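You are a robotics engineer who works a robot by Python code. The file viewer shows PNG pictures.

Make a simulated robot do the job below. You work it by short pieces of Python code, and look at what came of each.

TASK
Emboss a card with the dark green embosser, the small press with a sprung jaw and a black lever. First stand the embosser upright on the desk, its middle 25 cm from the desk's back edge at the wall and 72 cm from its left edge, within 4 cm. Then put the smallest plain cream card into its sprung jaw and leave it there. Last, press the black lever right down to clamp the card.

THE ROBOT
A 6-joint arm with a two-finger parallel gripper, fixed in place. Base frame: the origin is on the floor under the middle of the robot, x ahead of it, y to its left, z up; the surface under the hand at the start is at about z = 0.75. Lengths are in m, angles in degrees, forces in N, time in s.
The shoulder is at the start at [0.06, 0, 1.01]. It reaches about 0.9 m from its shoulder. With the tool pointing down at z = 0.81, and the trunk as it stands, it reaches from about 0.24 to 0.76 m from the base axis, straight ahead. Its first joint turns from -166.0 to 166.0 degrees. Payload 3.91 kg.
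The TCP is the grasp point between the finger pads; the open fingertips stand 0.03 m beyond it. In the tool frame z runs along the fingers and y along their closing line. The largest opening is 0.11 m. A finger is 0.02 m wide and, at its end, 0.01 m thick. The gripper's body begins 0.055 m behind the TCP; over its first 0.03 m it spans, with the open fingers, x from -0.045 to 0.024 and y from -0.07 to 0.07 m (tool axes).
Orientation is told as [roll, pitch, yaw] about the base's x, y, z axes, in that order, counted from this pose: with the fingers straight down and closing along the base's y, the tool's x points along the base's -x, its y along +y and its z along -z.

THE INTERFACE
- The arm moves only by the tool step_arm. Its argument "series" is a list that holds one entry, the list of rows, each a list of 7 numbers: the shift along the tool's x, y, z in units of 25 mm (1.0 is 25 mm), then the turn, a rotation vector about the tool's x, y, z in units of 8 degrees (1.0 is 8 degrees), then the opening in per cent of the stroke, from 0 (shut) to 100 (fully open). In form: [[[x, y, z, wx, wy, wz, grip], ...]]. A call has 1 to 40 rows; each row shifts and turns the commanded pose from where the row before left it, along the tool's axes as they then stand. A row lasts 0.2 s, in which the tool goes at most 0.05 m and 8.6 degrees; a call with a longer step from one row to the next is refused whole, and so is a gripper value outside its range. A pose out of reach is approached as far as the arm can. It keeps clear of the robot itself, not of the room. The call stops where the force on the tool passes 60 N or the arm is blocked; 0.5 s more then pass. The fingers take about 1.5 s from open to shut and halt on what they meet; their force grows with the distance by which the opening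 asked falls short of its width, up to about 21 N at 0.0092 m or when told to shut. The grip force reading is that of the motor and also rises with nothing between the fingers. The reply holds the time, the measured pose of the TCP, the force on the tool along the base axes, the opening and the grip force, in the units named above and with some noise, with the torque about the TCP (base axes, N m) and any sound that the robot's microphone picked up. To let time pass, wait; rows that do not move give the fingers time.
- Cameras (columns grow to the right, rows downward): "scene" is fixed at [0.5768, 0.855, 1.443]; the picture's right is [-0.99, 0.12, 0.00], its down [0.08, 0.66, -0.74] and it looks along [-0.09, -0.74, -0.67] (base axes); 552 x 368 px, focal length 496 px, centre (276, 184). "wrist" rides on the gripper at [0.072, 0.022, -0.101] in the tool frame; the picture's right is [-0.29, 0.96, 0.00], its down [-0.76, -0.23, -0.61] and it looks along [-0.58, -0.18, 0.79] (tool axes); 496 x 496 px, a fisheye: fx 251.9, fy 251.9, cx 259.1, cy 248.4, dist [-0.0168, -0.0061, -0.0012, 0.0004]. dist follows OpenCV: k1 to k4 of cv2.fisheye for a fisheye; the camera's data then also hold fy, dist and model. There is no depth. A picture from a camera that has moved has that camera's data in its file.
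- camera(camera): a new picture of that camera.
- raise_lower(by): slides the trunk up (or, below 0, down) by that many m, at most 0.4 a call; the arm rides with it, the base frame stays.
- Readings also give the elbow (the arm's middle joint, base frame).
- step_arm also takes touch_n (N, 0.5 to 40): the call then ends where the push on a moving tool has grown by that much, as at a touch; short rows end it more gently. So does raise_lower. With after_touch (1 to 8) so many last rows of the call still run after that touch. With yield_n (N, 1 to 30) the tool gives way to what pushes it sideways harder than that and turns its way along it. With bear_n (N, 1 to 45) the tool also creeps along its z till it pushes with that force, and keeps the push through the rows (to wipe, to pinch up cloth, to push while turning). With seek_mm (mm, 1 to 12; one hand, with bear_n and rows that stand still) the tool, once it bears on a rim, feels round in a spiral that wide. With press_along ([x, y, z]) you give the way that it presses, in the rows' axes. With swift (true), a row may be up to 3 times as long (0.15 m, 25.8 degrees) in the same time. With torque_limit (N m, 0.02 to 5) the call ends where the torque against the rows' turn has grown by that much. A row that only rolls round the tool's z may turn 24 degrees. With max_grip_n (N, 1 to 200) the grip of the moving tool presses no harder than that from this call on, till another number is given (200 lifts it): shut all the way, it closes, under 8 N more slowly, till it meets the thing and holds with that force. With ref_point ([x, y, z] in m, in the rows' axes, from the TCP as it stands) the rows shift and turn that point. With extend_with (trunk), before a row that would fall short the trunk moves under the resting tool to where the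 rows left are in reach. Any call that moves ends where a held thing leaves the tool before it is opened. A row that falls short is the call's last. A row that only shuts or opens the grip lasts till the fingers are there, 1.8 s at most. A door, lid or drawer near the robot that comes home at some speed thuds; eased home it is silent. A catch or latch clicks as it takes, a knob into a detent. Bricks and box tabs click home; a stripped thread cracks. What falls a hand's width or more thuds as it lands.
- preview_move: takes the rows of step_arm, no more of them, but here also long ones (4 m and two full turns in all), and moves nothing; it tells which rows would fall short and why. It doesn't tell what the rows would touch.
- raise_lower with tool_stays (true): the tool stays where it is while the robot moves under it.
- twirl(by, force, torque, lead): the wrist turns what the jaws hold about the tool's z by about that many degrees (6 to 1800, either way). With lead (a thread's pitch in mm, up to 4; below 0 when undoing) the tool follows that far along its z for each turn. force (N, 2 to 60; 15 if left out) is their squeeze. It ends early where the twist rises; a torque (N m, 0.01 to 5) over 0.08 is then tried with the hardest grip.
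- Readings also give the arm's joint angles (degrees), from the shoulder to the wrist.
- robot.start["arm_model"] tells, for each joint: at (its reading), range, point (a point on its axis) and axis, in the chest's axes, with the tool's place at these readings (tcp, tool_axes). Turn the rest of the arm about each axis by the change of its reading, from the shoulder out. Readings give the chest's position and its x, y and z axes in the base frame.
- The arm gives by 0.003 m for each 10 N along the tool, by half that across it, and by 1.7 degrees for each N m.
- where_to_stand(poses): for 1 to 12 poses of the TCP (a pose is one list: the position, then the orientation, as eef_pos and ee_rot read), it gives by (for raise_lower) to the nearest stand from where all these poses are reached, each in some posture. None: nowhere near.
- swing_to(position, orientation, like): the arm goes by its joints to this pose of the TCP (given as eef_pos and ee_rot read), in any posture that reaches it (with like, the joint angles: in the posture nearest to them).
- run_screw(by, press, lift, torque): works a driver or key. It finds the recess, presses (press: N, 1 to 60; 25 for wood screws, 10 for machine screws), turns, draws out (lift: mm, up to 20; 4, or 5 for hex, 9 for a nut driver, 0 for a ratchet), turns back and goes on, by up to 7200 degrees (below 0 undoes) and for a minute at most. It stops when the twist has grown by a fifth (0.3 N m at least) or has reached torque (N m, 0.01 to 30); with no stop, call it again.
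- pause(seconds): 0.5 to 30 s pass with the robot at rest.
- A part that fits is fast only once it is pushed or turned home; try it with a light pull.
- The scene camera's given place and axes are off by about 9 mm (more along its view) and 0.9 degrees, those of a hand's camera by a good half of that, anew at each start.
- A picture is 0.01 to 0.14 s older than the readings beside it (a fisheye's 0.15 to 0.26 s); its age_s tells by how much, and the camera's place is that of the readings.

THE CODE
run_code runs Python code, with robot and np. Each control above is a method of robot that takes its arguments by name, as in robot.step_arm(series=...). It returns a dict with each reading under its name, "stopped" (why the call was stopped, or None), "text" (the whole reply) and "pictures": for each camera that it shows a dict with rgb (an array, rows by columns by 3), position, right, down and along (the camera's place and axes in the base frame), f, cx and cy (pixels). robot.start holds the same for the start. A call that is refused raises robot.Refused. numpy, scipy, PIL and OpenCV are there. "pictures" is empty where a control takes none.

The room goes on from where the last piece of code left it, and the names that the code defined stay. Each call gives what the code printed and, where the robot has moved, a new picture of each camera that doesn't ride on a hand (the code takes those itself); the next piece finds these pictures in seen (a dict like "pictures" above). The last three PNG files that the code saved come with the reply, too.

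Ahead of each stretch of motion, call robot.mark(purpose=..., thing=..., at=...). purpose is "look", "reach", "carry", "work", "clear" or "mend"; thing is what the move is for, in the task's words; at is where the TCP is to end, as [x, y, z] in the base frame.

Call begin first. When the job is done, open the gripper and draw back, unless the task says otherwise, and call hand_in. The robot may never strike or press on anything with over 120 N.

Request:
begin()

```text
The code runs in /workdir/runs/start0.
time: 0.0
eef_pos: [0.4684, -0.0474, 1.0477]
ee_rot: [0.1, 0.0, 0.0]
contact_force: [0.3, 0.2, -0.7]
wrist_torque: [0.0, 0.0, 0.01]
gripper_width: 0.1103
grip_force: 0.1
joint angles: [6.6, 19.2, 0.0, 84.7, 0.0, 76.2, -6.6]
elbow: [0.1515, -0.0109, 1.3638]
trunk travel left (down, up): [-0.45, 0.14]
chest position: [0.0007, 0.0009, 1.0086]
chest axes: [[1.0, -0.0002, -0.0005], [0.0002, 1.0, -0.0004], [0.0005, 0.0004, 1.0]]
at 0 s; pictures: scene
```

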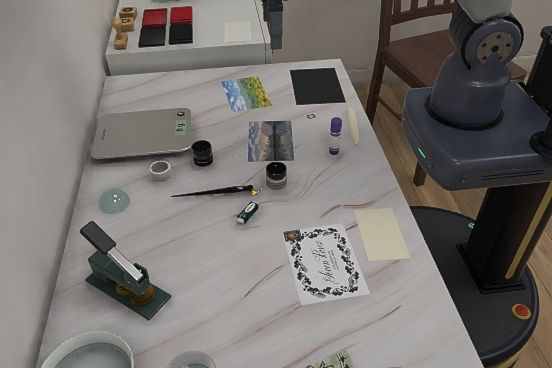

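```python
from PIL import Image
import cv2
print(robot.start.keys())
print(robot.start['arm_model'])
s=robot.camera(camera='scene'); w=robot.camera(camera='wrist')
print(s['text']); print(w['text'])
S=s['pictures']['scene']; W=w['pictures']['wrist']
for k,v in S.items():
    if k!='rgb': print(k,v)
for k,v in W.items():
    if k!='rgb': print(k,v)
Image.fromarray(S['rgb']).resize((1656,1104),Image.LANCZOS).save('s0.png')
Image.fromarray(W['rgb']).resize((1240,1240),Image.LANCZOS).save('w0.png')
```

```text
dict_keys(['stopped', 'text', 'time', 'eef_pos', 'ee_rot', 'contact_force', 'wrist_torque', 'gripper_width', 'grip_force', 'joint angles', 'elbow', 'trunk travel left (down, up)', 'chest position', 'chest axes', 'pictures', 'arm_model'])
{'at': [6.6, 19.17, 0.0, 84.66, 0.0, 76.17, -6.59], 'range': [[-164.0, 164.0], [-84.0, 118.0], [0.0, 0.0], [2.0, 152.0], [-164.0, 164.0], [-115.0, 115.0], [-172.0, 172.0]], 'point': [[0.0595, -0.0003, -0.1654], [0.0595, -0.0004, 0.0002], [0.095, -0.0045, 0.1034], [0.1498, -0.011, 0.3539], [0.2465, -0.0221, 0.2991], [0.4669, -0.0476, 0.2446], [0.4669, -0.0476, 0.1746]], 'axis': [[0.0005, 0.0004, -1.0], [0.115, 0.9934, 0.0004], [0.0, 0.0, 0.0], [0.115, 0.9934, 0.0004], [0.9647, -0.1116, -0.2386], [0.115, 0.9934, 0.0004], [0.0005, 0.0003, -1.0]], 'slides': [False, False, False, False, False, False, False], 'tcp': [0.467, -0.0475, 0.0396], 'tool_axes': [[-1.0, 0.0002, -0.0005], [0.0002, 1.0, 0.0003], [0.0005, 0.0003, -1.0]]}
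taken
taken
position [0.5768 0.855  1.443 ]
right [-0.9924  0.123   0.    ]
down [ 0.0822  0.6633 -0.7438]
along [-0.0915 -0.7382 -0.6684]
f 496.0
cx 276.0
cy 184.0
age_s 0.024
position [ 0.3949 -0.0242  1.15  ]
right [ 2.912e-01  9.567e-01 -1.000e-04]
down [ 0.7598 -0.2312  0.6078]
along [ 0.5814 -0.177  -0.7942]
f 251.9
cx 259.1
cy 248.4
fy 251.9
dist [-0.0168 -0.0061 -0.0012  0.0004]
model fisheye
age_s 0.19
at 0 s; pictures: s0.png, w0.png
```

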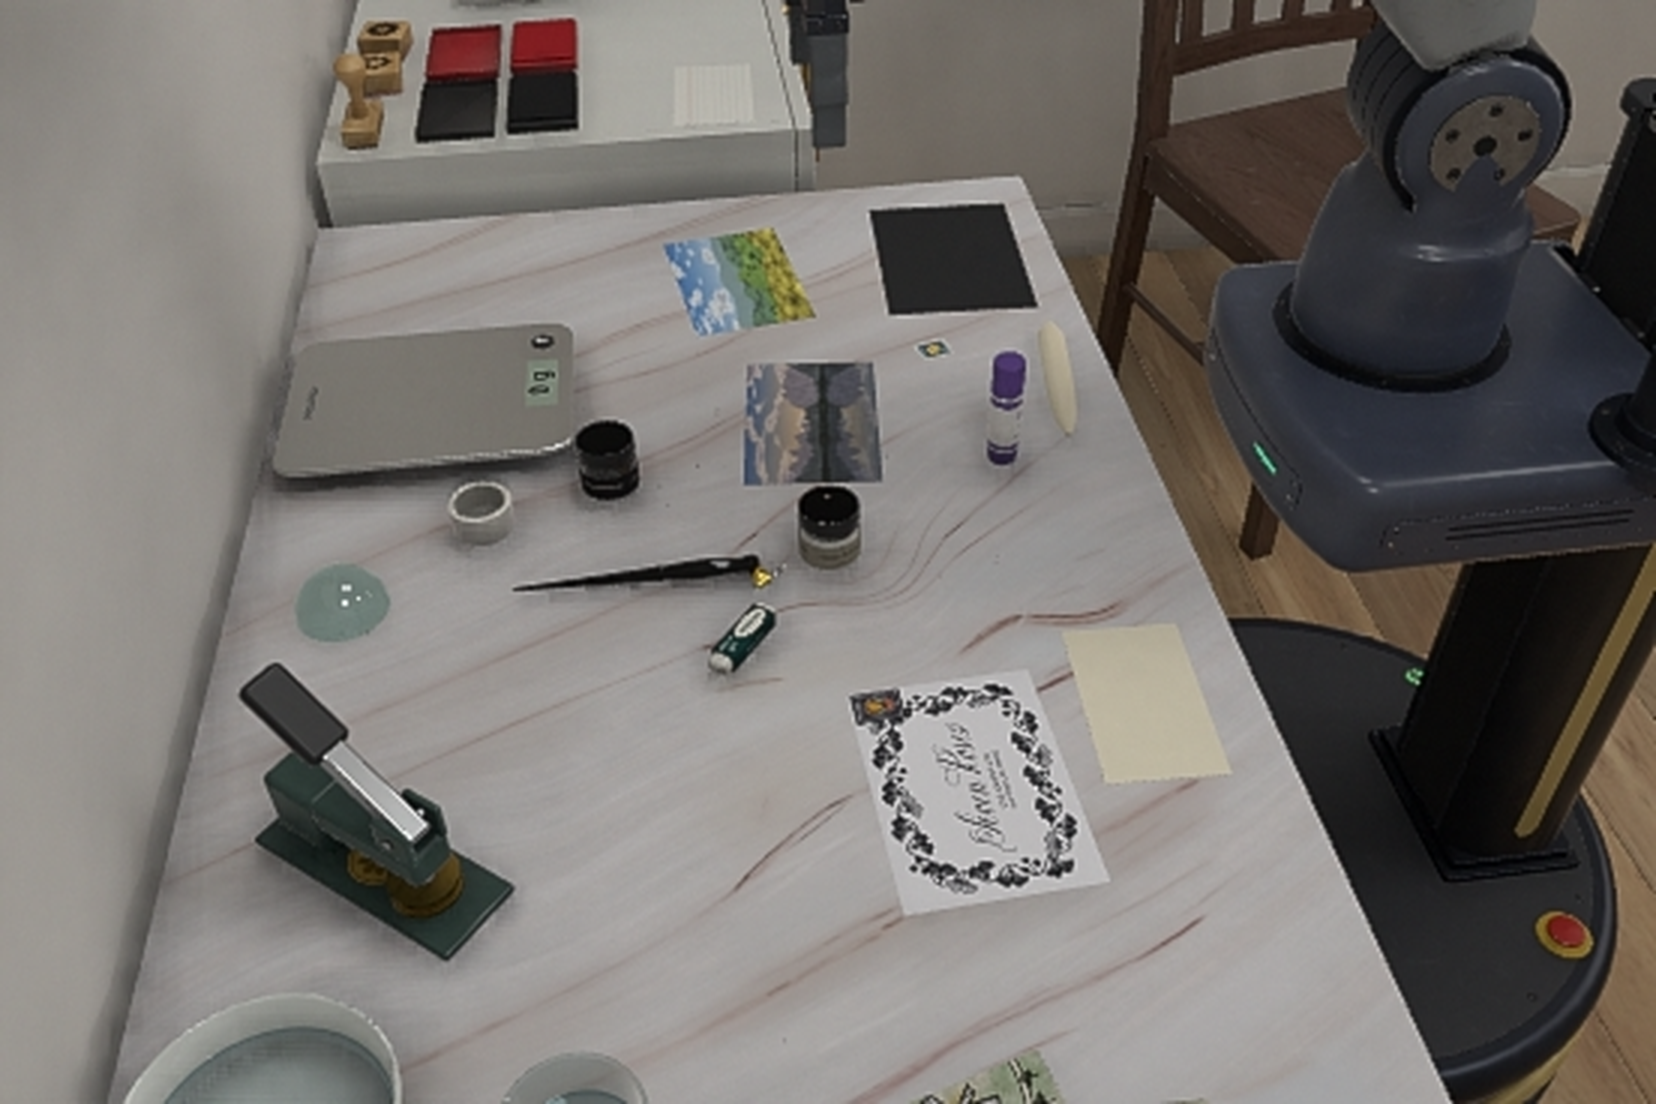

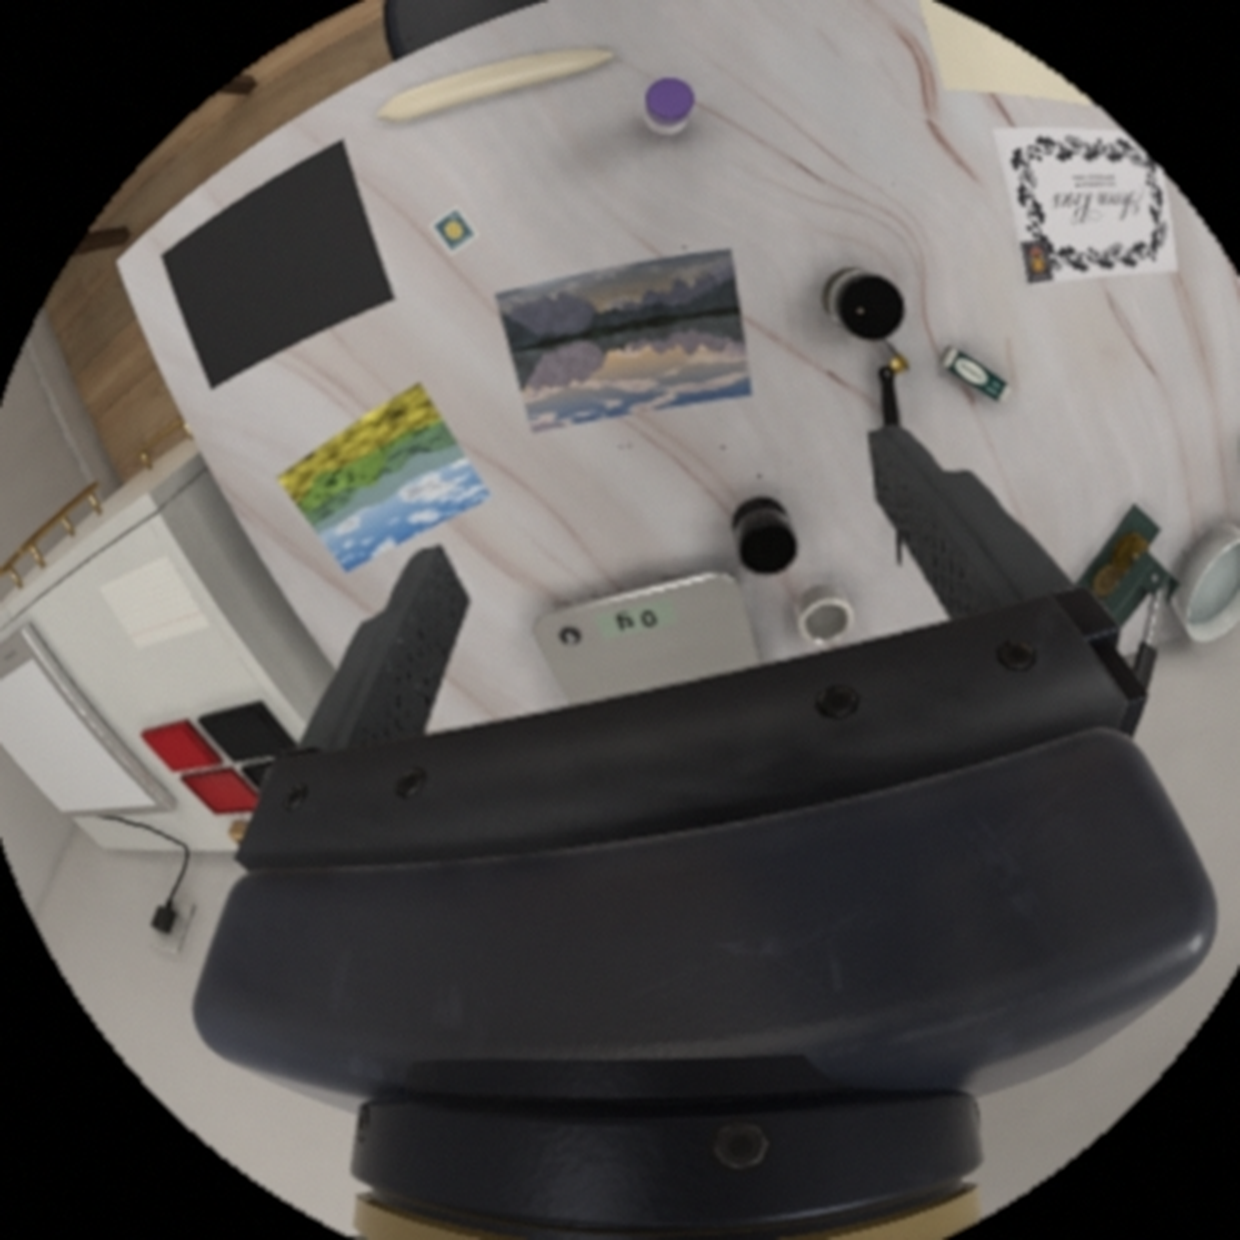

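```python
from scipy.spatial.transform import Rotation as Rot
def ray(C,u,v):
    if 'dist' in C and C.get('model')=='fisheye':
        K=np.array([[C['f'],0,C['cx']],[0,C['fy'],C['cy']],[0,0,1.]])
        x=(u-C['cx'])/C['f']; y=(v-C['cy'])/C['fy']; td=np.hypot(x,y); k=C['dist']; t=td
        for _ in range(30):
            t=td/(1+k[0]*t**2+k[1]*t**4+k[2]*t**6+k[3]*t**8)
        d=np.array([np.sin(t)*x/max(td,1e-9),np.sin(t)*y/max(td,1e-9),np.cos(t)])
    else:
        d=np.array([(u-C['cx'])/C['f'],(v-C['cy'])/C['f'],1.])
    d=d[0]*np.array(C['right'])+d[1]*np.array(C['down'])+d[2]*np.array(C['along'])
    return d/np.linalg.norm(d)
def onz(C,u,v,z=0.75):
    d=ray(C,u,v); p=np.array(C['position']); return p+d*(z-p[2])/d[2]
def proj(C,P):
    P=np.asarray(P,float); q=P-np.array(C['position'])
    x=q@np.array(C['right']); y=q@np.array(C['down']); z=q@np.array(C['along'])
    if C.get('model')=='fisheye':
        r=np.hypot(x,y); t=np.arctan2(r,z); k=C['dist']
        td=t*(1+k[0]*t**2+k[1]*t**4+k[2]*t**6+k[3]*t**8)
        return np.stack([C['cx']+C['f']*td*x/np.maximum(r,1e-9),C['cy']+C['fy']*td*y/np.maximum(r,1e-9)],-1)
    return np.stack([C['cx']+C['f']*x/z,C['cy']+C['f']*y/z],-1)
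def tri(obs):
    A=np.zeros((3,3)); b=np.zeros(3)
    for C,u,v in obs:
        d=ray(C,u,v); M=np.eye(3)-np.outer(d,d); A+=M; b+=M@np.array(C['position'])
    p=np.linalg.solve(A,b)
    return p,[float(np.linalg.norm(np.cross(p-np.array(C['position']),ray(C,u,v)))) for C,u,v in obs]
def ortho(C,x0,x1,y0,y1,z=0.75,res=0.001,grid=0.05):
    xs=np.arange(x1,x0,-res); ys=np.arange(y1,y0,-res)
    X,Y=np.meshgrid(xs,ys,indexing='ij')
    uv=proj(C,np.stack([X,Y,np.full_like(X,z)],-1)).astype(np.float32)
    im=cv2.remap(C['rgb'],uv[...,0],uv[...,1],cv2.INTER_CUBIC).copy()
    if grid:
        ov=im.copy()
        for x in np.arange(np.ceil(x0/grid)*grid,x1,grid):
            r=int(round((x1-x)/res)); cv2.line(ov,(0,r),(im.shape[1],r),(0,255,255),1); cv2.putText(im,'%.2f'%x,(2,r-2),0,0.45,(255,0,0),1);cv2.putText(ov,'%.2f'%x,(2,r-2),0,0.45,(255,0,0),1)
        for y in np.arange(np.ceil(y0/grid)*grid,y1,grid):
            c=int(round((y1-y)/res)); cv2.line(ov,(c,0),(c,im.shape[0]),(0,255,255),1); cv2.putText(im,'%.2f'%y,(c+2,12),0,0.4,(255,0,0),1);cv2.putText(ov,'%.2f'%y,(c+2,12),0,0.4,(255,0,0),1)
        im=cv2.addWeighted(im,0.75,ov,0.25,0)
    return im
def crop(C,u0,v0,u1,v1,k,name,gam=1.0):
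    im=C['rgb'][v0:v1,u0:u1].astype(np.float32)/255
    im=np.clip(cv2.resize(im,None,fx=k,fy=k,interpolation=cv2.INTER_CUBIC),0,1)**gam
    Image.fromarray((im*255).astype(np.uint8)).save(name)
def avgpic(cam,n=6):
    ps=[robot.camera(camera=cam)['pictures'][cam] for _ in range(n)]
    C=dict(ps[-1]); C['rgb']=np.mean([p['rgb'].astype(np.float32) for p in ps],0).round().astype(np.uint8)
    for k in ['position','right','down','along']: C[k]=np.mean([p[k] for p in ps],0)
    return C
np.set_printoptions(precision=4,suppress=True)
S0=avgpic('scene',8); W0=avgpic('wrist',6)
Image.fromarray(ortho(S0,0.1,1.0,-0.6,0.7)).save('os.png')
Image.fromarray(ortho(W0,0.1,1.0,-0.6,0.7)).save('ow.png')
crop(S0,65,205,185,330,9,'emb.png',0.7)
for n,(u,v) in dict(BR=(319/3,229/3),FR=(1021/3,177/3),Bl=(110/3,1100/3),Fl=(1448/3,1100/3),c1=(1062/3,631/3),c2=(1177/3,624/3),c3=(1231/3,773/3),c4=(1105/3,782/3)).items():
    print(n,onz(S0,u-.5,v-.5))
```

```text
BR [ 0.8931 -0.4114  0.75  ]
FR [ 0.2304 -0.4297  0.75  ]
Bl [0.8849 0.4472 0.75  ]
Fl [0.2281 0.5286 0.75  ]
c1 [0.3394 0.1843 0.75  ]
c2 [0.2623 0.1872 0.75  ]
c3 [0.2676 0.3143 0.75  ]
c4 [0.3443 0.3117 0.75  ]
at 0 s; pictures: os.png, ow.png, emb.png
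```

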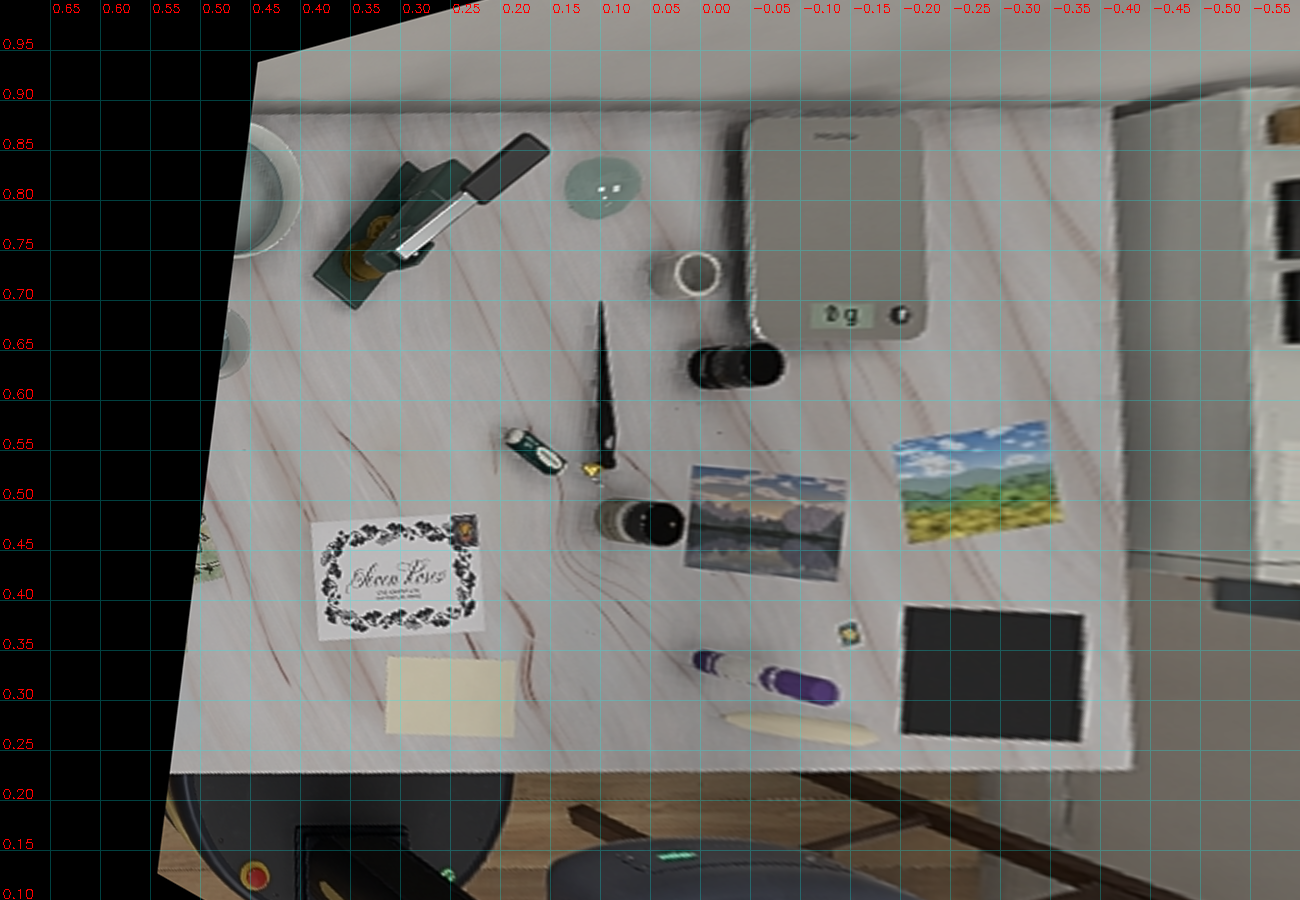

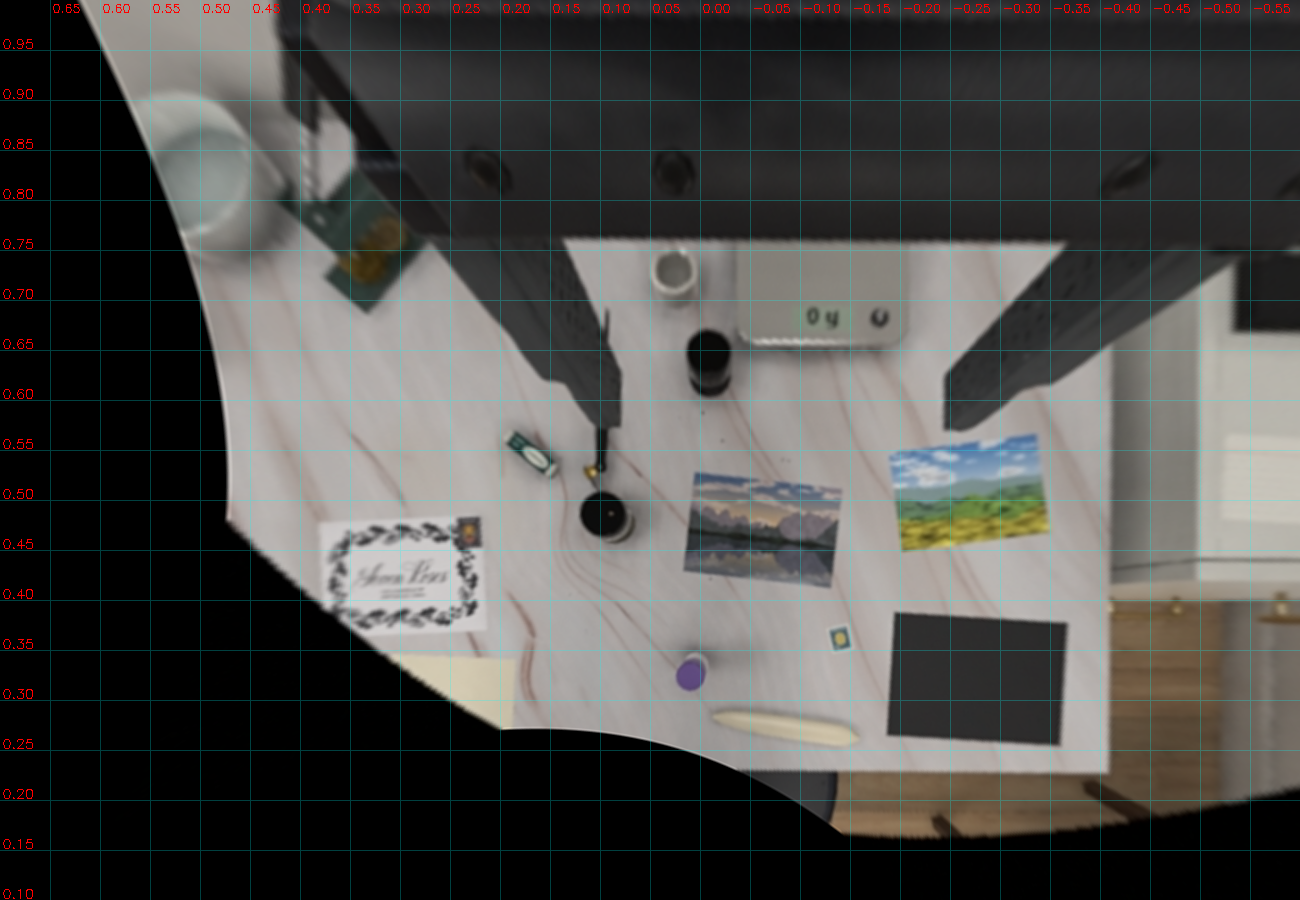

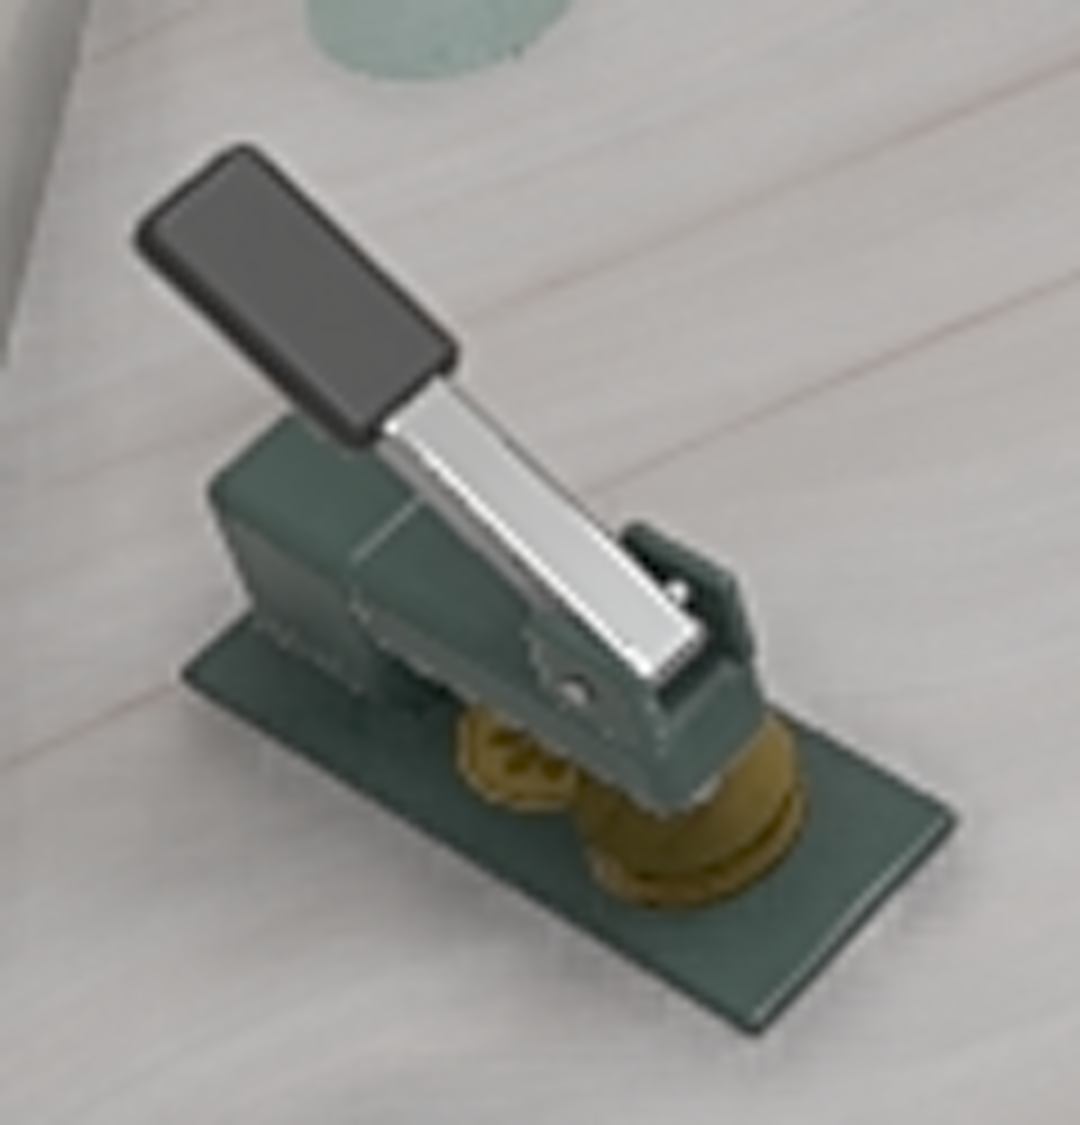

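```python
crop(S0,330,190,440,280,10,'card.png',1.0)
crop(S0,270,320,480,368,7,'bot.png',1.0)
crop(W0,410,180,496,300,9,'embw.png',0.7)
AM=robot.start['arm_model']
R0=np.diag([-1.,1,-1])
def RofE(e): return Rot.from_euler('xyz',e,degrees=True).as_matrix()@R0
def EofR(R): return Rot.from_matrix(R@R0.T).as_euler('xyz',degrees=True)
at=np.array(AM['at']); PT=np.array(AM['point']); AX=np.array(AM['axis']); RG=np.array(AM['range'])
chest0=np.array(robot.start['chest position'])
def fk(q,chest=chest0,full=False):
    T=np.eye(4); pts=[]
    for i in range(7):
        pts.append(T[:3,:3]@PT[i]+T[:3,3]+chest)
        if i==2: continue
        Rr=Rot.from_rotvec(AX[i]/np.linalg.norm(AX[i])*np.radians(q[i]-at[i])).as_matrix()
        M=np.eye(4); M[:3,:3]=Rr; M[:3,3]=PT[i]-Rr@PT[i]; T=T@M
    p=T[:3,:3]@np.array(AM['tcp'])+T[:3,3]+chest
    R=T[:3,:3]@np.array(AM['tool_axes']).T
    return (p,R,pts) if full else (p,R)
from scipy.optimize import least_squares
idx=[0,1,3,4,5,6]
def ik(p,R,q0,chest=chest0):
    def f(x):
        q=np.zeros(7); q[idx]=x; pp,RR=fk(q,chest)
        return np.r_[(pp-p)*1000,np.degrees(Rot.from_matrix(RR@R.T).as_rotvec())*3]
    x0=np.clip(np.array(q0)[idx],RG[idx,0]+1e-3,RG[idx,1]-1e-3)
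    r=least_squares(f,x0,bounds=(RG[idx,0],RG[idx,1]),max_nfev=60)
    q=np.zeros(7); q[idx]=r.x
    return q,np.linalg.norm(r.fun)
print(fk(robot.start['joint angles']))
# embosser corners from the scene crop
def sc(u,v): return (65+(u+.5)/9-.5,205+(v+.5)/9-.5)
for n,(u,v) in dict(BL=(182,675),FL=(752,1022),FR=(957,815)).items(): print(n,onz(S0,*sc(u,v),0.755))
print(onz(S0,1360/3,490/3,0.83),onz(S0,1222/3,275/3,0.83))
```

```text
(array([ 0.4674, -0.0466,  1.0478]), array([[-1.    ,  0.    , -0.0012],
       [ 0.    ,  1.    ,  0.0005],
       [ 0.0012,  0.0005, -1.    ]]))
BL [0.837  0.2974 0.755 ]
FL [0.7245 0.3877 0.755 ]
FR [0.6899 0.3477 0.755 ]
[0.1443 0.1608 0.83  ] [ 0.1493 -0.1041  0.83  ]
at 0 s; pictures: card.png, bot.png, embw.png
```

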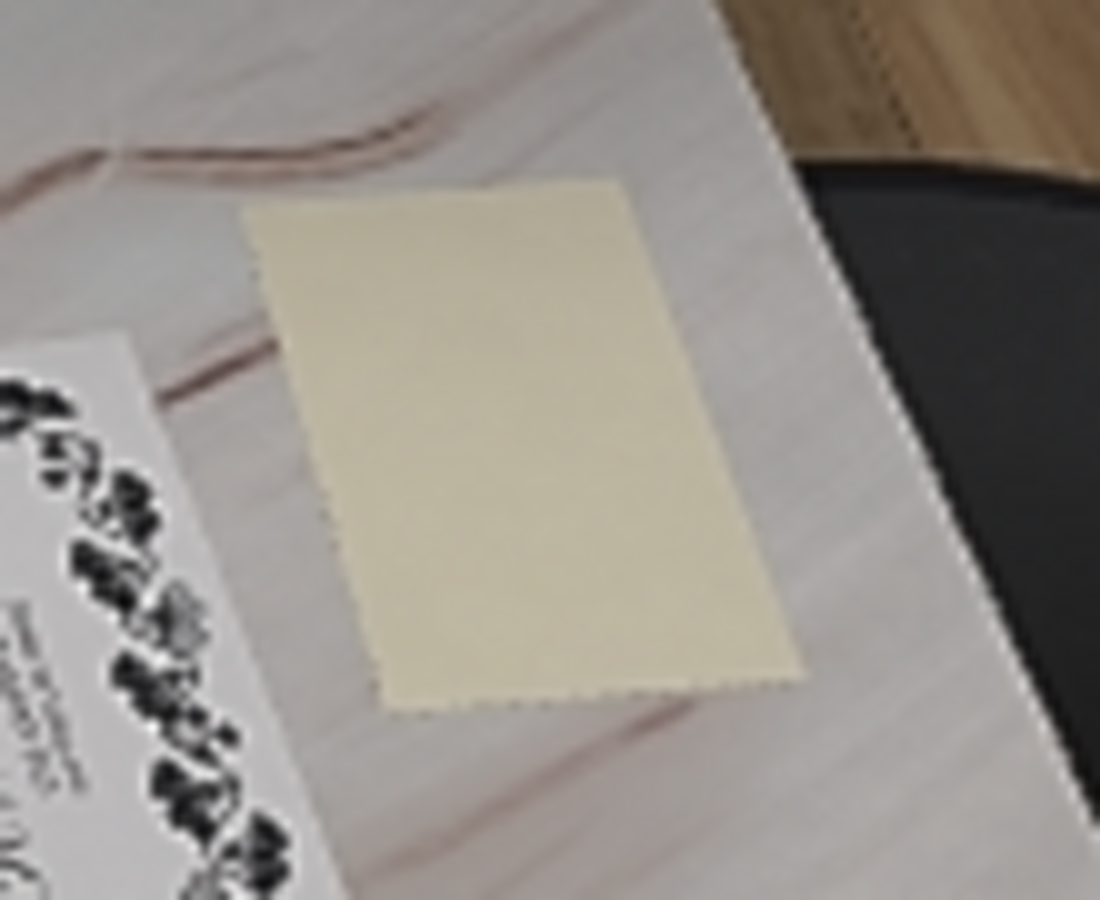

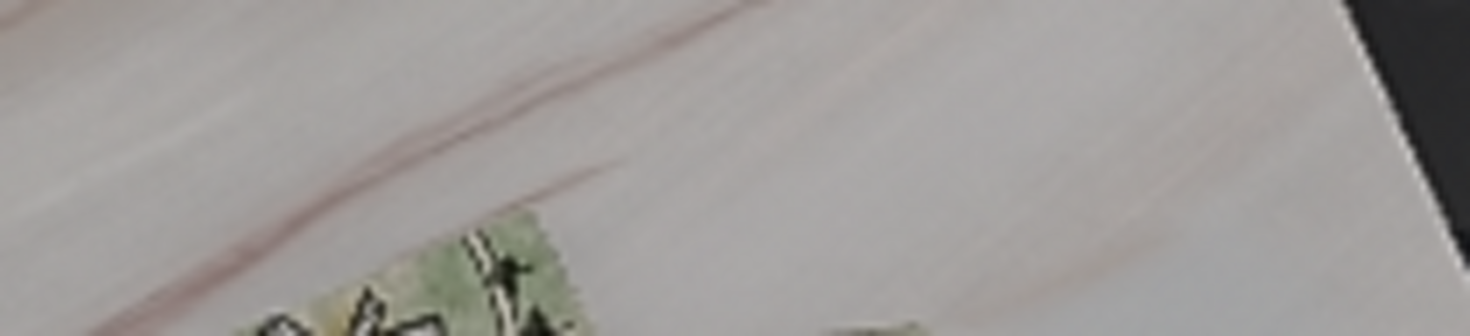

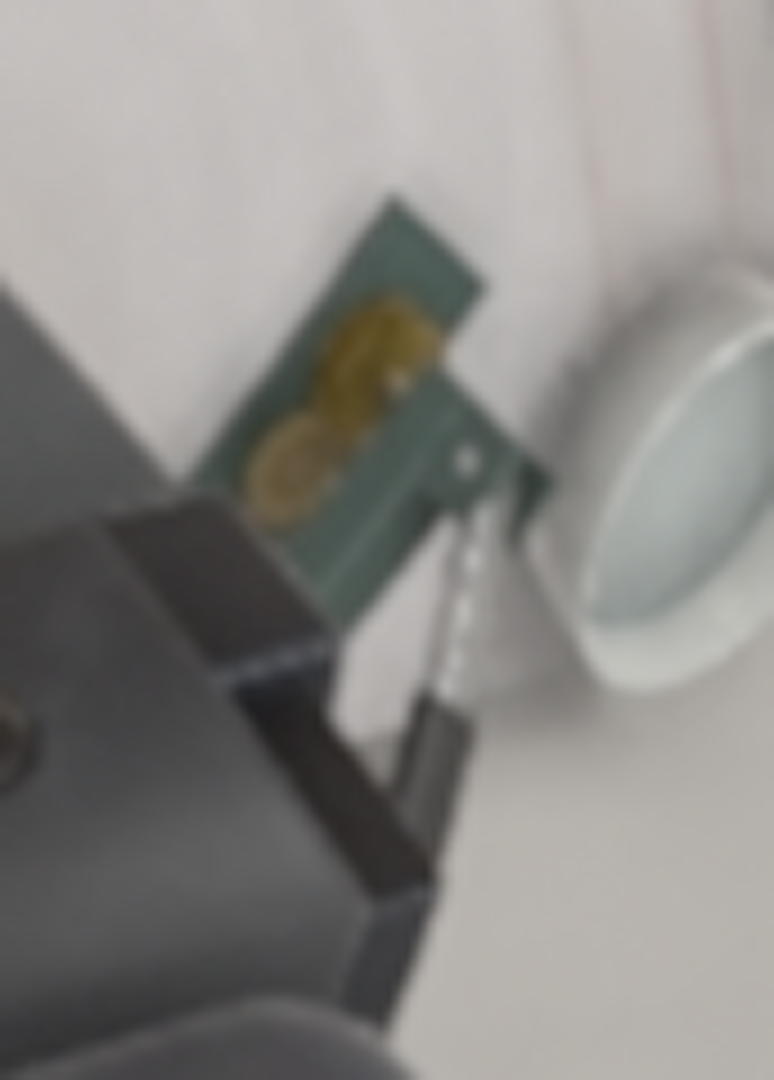

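```python
def wc(u,v): return (410+(u+.5)/9-.5,180+(v+.5)/9-.5)
Ec=np.array([0.7635,0.3226,0.75]); Eh=np.radians(-39.2)
def Eax(h): return np.array([[np.cos(h),np.sin(h),0],[-np.sin(h),np.cos(h),0],[0,0,1]])
def toE(p): return Eax(Eh)@(p-Ec)
for n,a,b in [('FL',(752,1022),(487,287)),('FR',(957,815),(394,197)),('leverFL',(360,432),(478,715)),('cheekL',(640,700),(553,482))]:
    p,e=tri([(S0,*sc(*a)),(W0,*wc(*b))]); print(n,p,toE(p),e)
def sym(C,a,b):
    # symmetric pair: a on +v, b on -v
    o=toE(np.array(C['position'])); da=Eax(Eh)@ray(C,*a); db=Eax(Eh)@ray(C,*b)
    m=np.array([1,-1,1]); A=np.stack([da,-db*m],1); t=np.linalg.lstsq(A,o*m-o,rcond=None)[0]
    return o+t[0]*da,o+t[1]*db
for n,a,b in [('front',(752,1022),(957,815)),('levtip',(130,228),(245,140)),('levpad0',(357,432),(463,345)),('bar0',(650,672),(703,627)),('bar1',(388,425),(441,380)),('colback',(207,485),(300,408)),('colfront',(348,565),(438,490)),('cheek',(630,680),(738,575)),('headtop',(662,738),(755,662)),('headbot',(668,818),(762,735))]:
    print(n,*sym(S0,sc(*a),sc(*b)))
```

```text
FL [0.7267 0.3809 0.745 ] [-0.0653  0.0219 -0.005 ] [0.0001632165421714553, 0.00016321654217153438]
FR [0.6918 0.3397 0.7442] [-0.0664 -0.0321 -0.0058] [0.00014364110329376014, 0.0001436411032934647]
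leverFL [0.7803 0.3178 0.8396] [0.0161 0.0069 0.0896] [0.002264052731972394, 0.002264052731972314]
cheekL [0.7375 0.3561 0.8095] [-0.0413  0.0095  0.0595] [0.0011350896024147905, 0.0011350896024148625]
front [-0.0725  0.0265  0.0069] [-0.0737 -0.0265  0.0062]
levtip [0.0568 0.0127 0.1257] [ 0.0564 -0.0127  0.1253]
levpad0 [0.0107 0.0121 0.1001] [ 0.0101 -0.0121  0.0997]
bar0 [-0.043   0.0062  0.064 ] [-0.0436 -0.0062  0.0635]
bar1 [0.0107 0.0062 0.096 ] [ 0.0106 -0.0062  0.0959]
colback [0.0677 0.0112 0.0483] [ 0.0674 -0.0112  0.048 ]
colfront [0.0312 0.0107 0.0487] [ 0.0306 -0.0107  0.0482]
cheek [-0.0475  0.0133  0.0728] [-0.0474 -0.0133  0.0729]
headtop [-0.0475  0.0107  0.0535] [-0.0491 -0.0107  0.0524]
headbot [-0.0431  0.0114  0.0275] [-0.0443 -0.0114  0.0267]
at 0 s; pictures: none, as the robot has not moved
```

```python
def Rht(h,t,roll=0):
    # heading h, fingers tilted by t from straight down toward the heading, then roll about the tool's z
    return Rot.from_euler('z',h,degrees=True).as_matrix()@Rot.from_euler('y',-t,degrees=True).as_matrix()@R0@Rot.from_euler('z',roll,degrees=True).as_matrix()
Rs=RofE(robot.start['ee_rot']); ps=np.array(robot.start['eef_pos'])
camT={k:Rs.T@np.array(W0[k]) for k in ['right','down','along']}; camT['position']=Rs.T@(np.array(W0['position'])-ps)
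print(camT)
def camat(p,R,base=W0):
    C=dict(base)
    for k in ['right','down','along']: C[k]=R@camT[k]
    C['position']=np.array(p)+R@camT['position']; return C
ims=[ortho(camat(p,Rht(h,t)),0.1,1.0,0.0,1.4,res=0.002,grid=0.1) for p,h,t in [((0.55,0.42,1.03),70,15),((0.55,0.42,1.03),85,25),((0.52,0.45,1.05),80,20),((0.55,0.42,1.03),55,20)]]
Image.fromarray(np.vstack([np.hstack(ims[:2]),np.hstack(ims[2:])])).save('cov.png')
```

```text
{'right': array([-0.2912,  0.9567,  0.0018]), 'down': array([-0.7598, -0.2301, -0.6082]), 'along': array([-0.5814, -0.1784,  0.7939]), 'position': array([ 0.0735,  0.0234, -0.1023])}
at 0 s; pictures: cov.png
```

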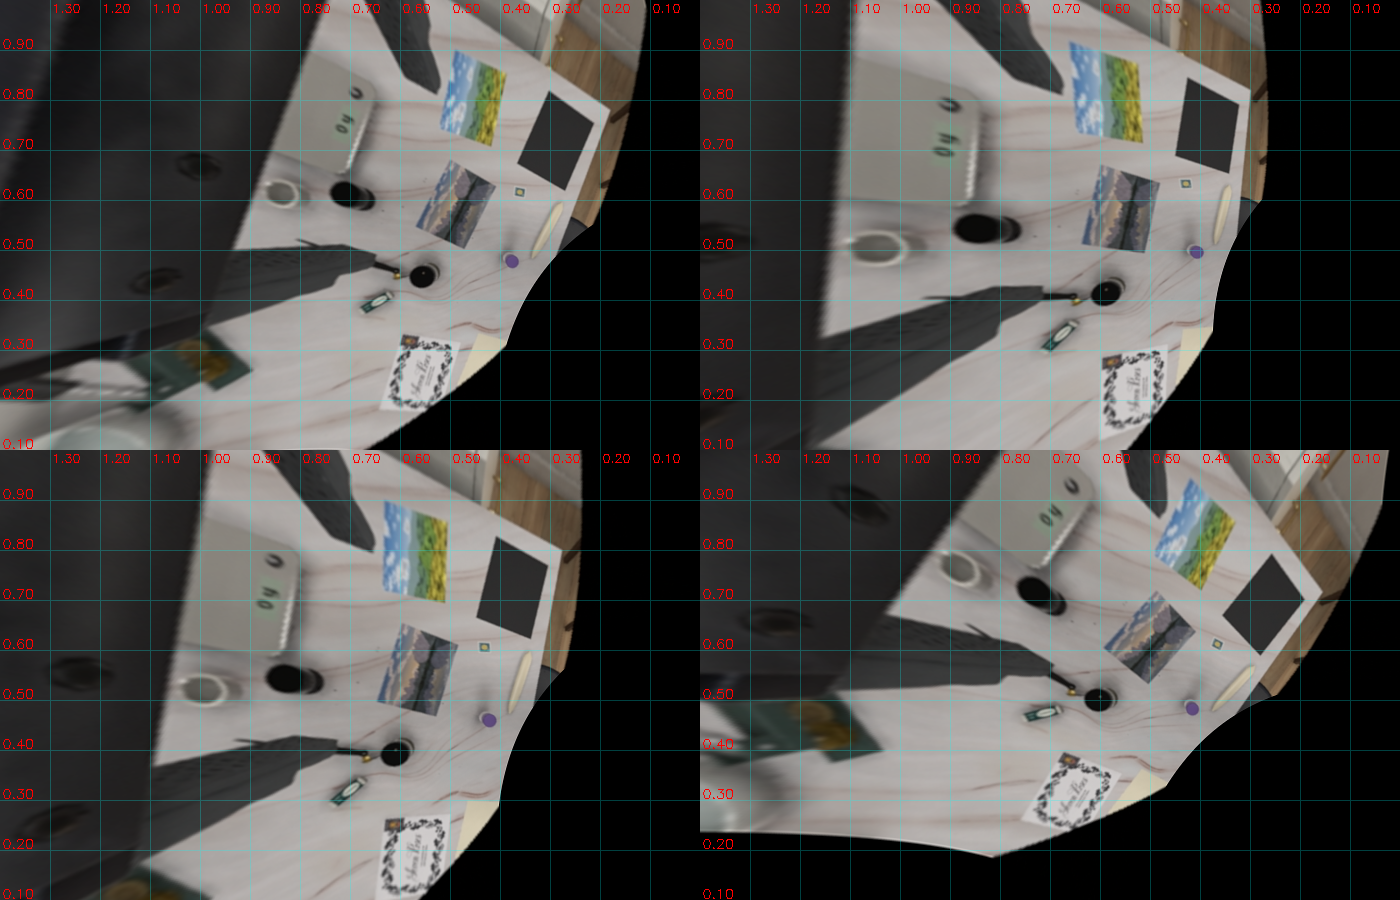

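```python
from scipy.spatial.transform import Slerp
from scipy.ndimage import gaussian_filter1d
cur=dict(p=ps.copy(),R=Rs.copy(),g=100.,q=np.array(robot.start['joint angles']),chest=chest0.copy())
last=robot.start
def plan(wps,v=0.035,w=6.5,blend=0.0,nmin=2,ease=True,start=None):
    st=start or cur
    P=[st['p']]+[np.array(a[0],float) for a in wps]; Rr=[st['R']]+[a[1] for a in wps]; G=[st['g']]+[a[2] for a in wps]
    L=[max(np.linalg.norm(P[i+1]-P[i])/v,np.degrees(Rot.from_matrix(Rr[i].T@Rr[i+1]).magnitude())/w,1e-3) for i in range(len(wps))]
    s=np.r_[0,np.cumsum(L)]; T=s[-1]
    n=max(nmin,int(np.ceil(T+(2 if ease else 0))))
    wt=np.ones(n)
    if ease and n>=4: wt[0]=wt[-1]=0.33; wt[1]=wt[-2]=0.72
    elif ease and n==3: wt[0]=wt[-1]=0.6
    tt=np.cumsum(wt)/wt.sum()*T; tt[-1]=T
    sd=np.linspace(0,T,801); Pd=np.stack([np.interp(sd,s,np.array(P)[:,k]) for k in range(3)],1)
    if blend>0:
        sg=blend/T*800; pad=800
        ext=np.vstack([2*Pd[0]-Pd[:0:-1],Pd,2*Pd[-1]-Pd[-2::-1]]); Pd=gaussian_filter1d(ext,sg,axis=0)[800:1601]
    sl=Slerp(s,Rot.from_matrix(np.array(Rr)))
    return [(np.array([np.interp(t,sd,Pd[:,k]) for k in range(3)]),sl(min(t,T)).as_matrix(),float(np.interp(t,s,G))) for t in tt]
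def rowsof(path,start=None):
    st=start or cur; p,R=st['p'],st['R']; rows=[]
    for pp,RR,g in path:
        rows.append([*(R.T@(pp-p)/0.025),*(np.degrees(Rot.from_matrix(R.T@RR).as_rotvec())/8),float(np.clip(g,0,100))]); p,R=pp,RR
    return [[float(x) for x in r] for r in rows]
def check(path,every=2,q=None,chest=None):
    q=cur['q'] if q is None else q; chest=cur['chest'] if chest is None else chest
    for i,(p,R,g) in enumerate(path):
        q,e=ik(p,R,q,chest)
        if i%every==0 or i==len(path)-1 or e>1: print(i,p,np.round(q,0),round(e,1))
    return q
def upd(r,path=None):
    global last
    last=r; cur['q']=np.array(r['joint angles']); cur['chest']=np.array(r['chest position'])
    if path is None or r['stopped']:
        cur['p']=np.array(r['eef_pos']); cur['R']=RofE(r['ee_rot'])
    else:
        cur['p'],cur['R']=path[-1][0].copy(),path[-1][1].copy()
def run(path,quiet=False,**kw):
    r=robot.step_arm(series=[rowsof(path)],**kw); upd(r,path); cur['g']=path[-1][2]
    if not quiet: print(r['text']); print('aim',path[-1][0],EofR(path[-1][1]))
    return r
path=plan([((0.55,0.44,1.04),Rht(65,28),100)],v=0.045,w=7.5)
check(path)
robot.mark(purpose='look',thing="the desk's left edge, the cards and the embosser",at=[0.55,0.44,1.04])
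r=run(path)
W1=avgpic('wrist',6)
Image.fromarray(W1['rgb']).resize((1240,1240),Image.LANCZOS).save('w1.png')
Image.fromarray(ortho(W1,0.1,1.0,0.1,1.4)).save('ow1.png')
```

```text
0 [ 0.4708 -0.0329  1.0475] [ 5. 19.  0. 85.  1. 75. -7.] 0.0
2 [0.4835 0.0426 1.0463] [-4. 19.  0. 85.  3. 71. -9.] 0.0
4 [0.4982 0.1304 1.0449] [-14.  22.   0.  83.   6.  66. -11.] 0.0
6 [0.5129 0.2183 1.0435] [-23.  26.   0.  78.   8.  62. -15.] 0.0
8 [0.5276 0.3061 1.0421] [-30.  32.   0.  70.  10.  60. -21.] 0.0
10 [0.5423 0.3939 1.0407] [-36.  41.   0.  58.  13.  59. -28.] 0.0
12 [0.55 0.44 1.04] [-38.  46.   0.  50.  14.  60. -31.] 0.0
time: 3.6
eef_pos: [0.5469, 0.4396, 1.0398]
ee_rot: [-0.3, -27.9, 64.9]
contact_force: [0.8, 0.1, -0.6]
wrist_torque: [0.01, -0.02, -0.03]
gripper_width: 0.1103
grip_force: 0.0
joint angles: [-38.3, 45.1, 0.0, 51.3, 14.0, 59.0, -31.2]
elbow: [0.2451, 0.146, 1.2891]
joints allow a turn about the tool's z of: [200.0, -140.0]
trunk travel left (down, up): [-0.45, 0.14]
chest position: [0.0009, 0.0018, 1.0095]
chest axes: [[1.0, 0.0, -0.0008], [0.0, 1.0, -0.0013], [0.0008, 0.0013, 1.0]]
aim [0.55 0.44 1.04] [ -0. -28.  65.]
at 4 s; pictures: scene, w1.png, ow1.png
```

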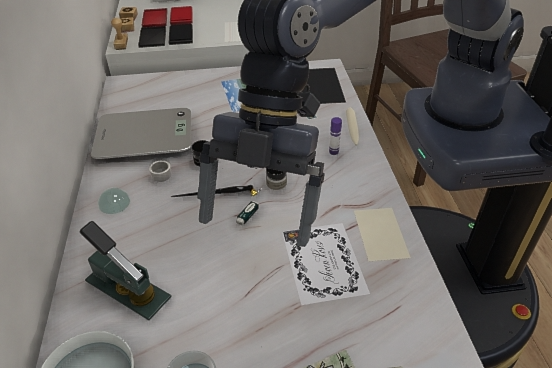

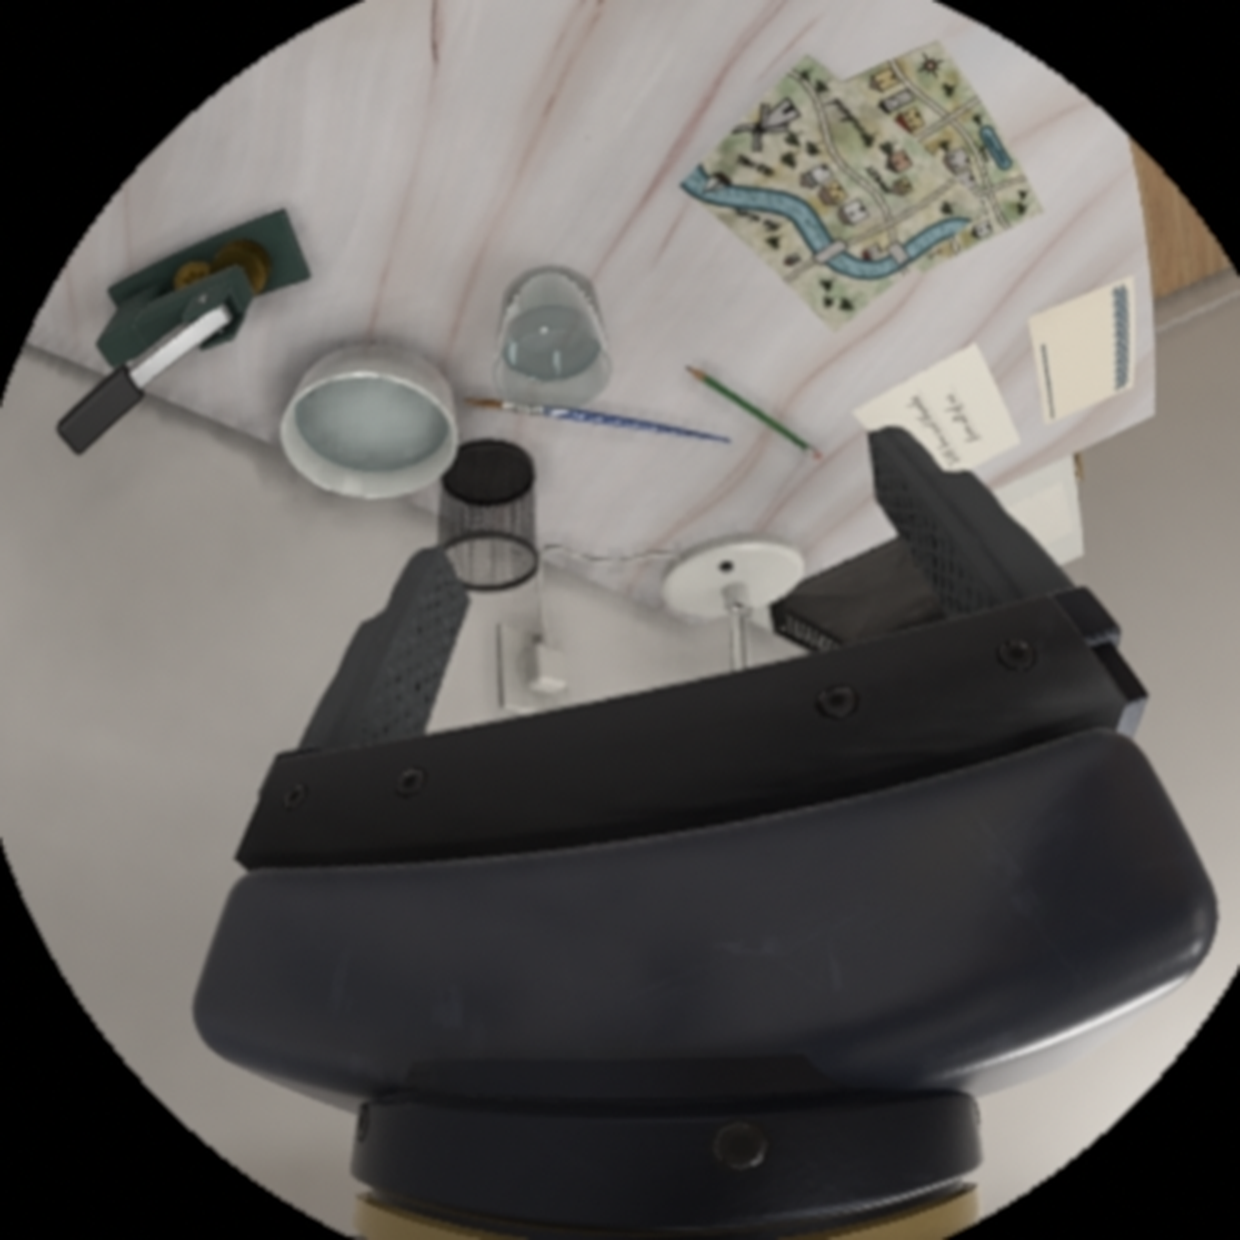

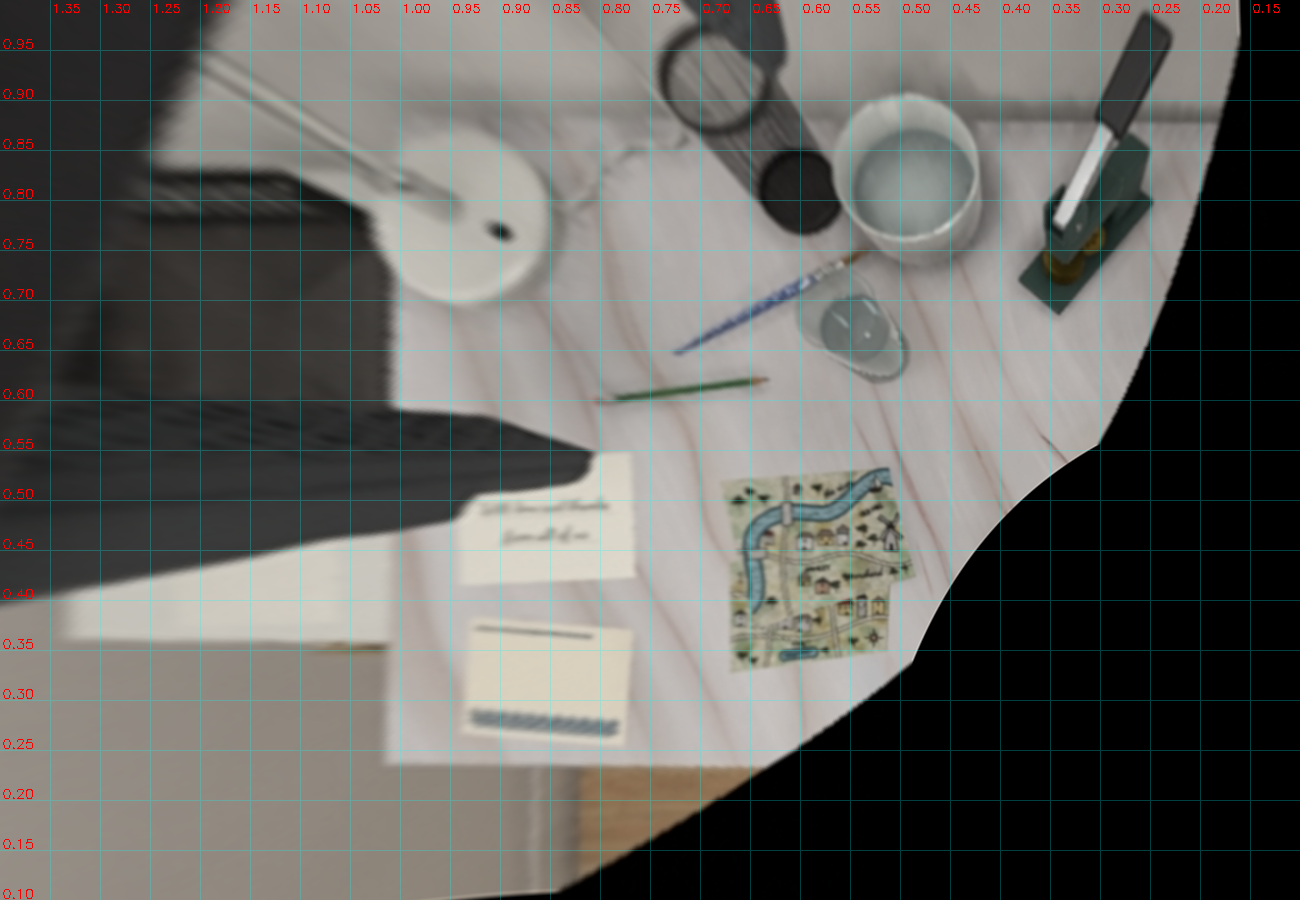

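```python
S1=avgpic('scene',6)
crop(W1,15,70,135,190,9,'embw1.png',0.6)
crop(W1,320,95,480,250,7,'left.png',1.3)
crop(S1,170,20,350,260,5,'grip.png',0.6)
r1=robot.pause(seconds=0.5) if False else None
pose1=(np.array(last['eef_pos']),RofE(last['ee_rot']))
print(W1['position'],camat(*pose1)['position'], fk(last['joint angles'],cur['chest'])[0])
```

```text
[0.4795 0.3498 1.0961] [0.4774 0.3476 1.0957] [0.5465 0.4396 1.0399]
at 4 s; pictures: embw1.png, left.png, grip.png
```

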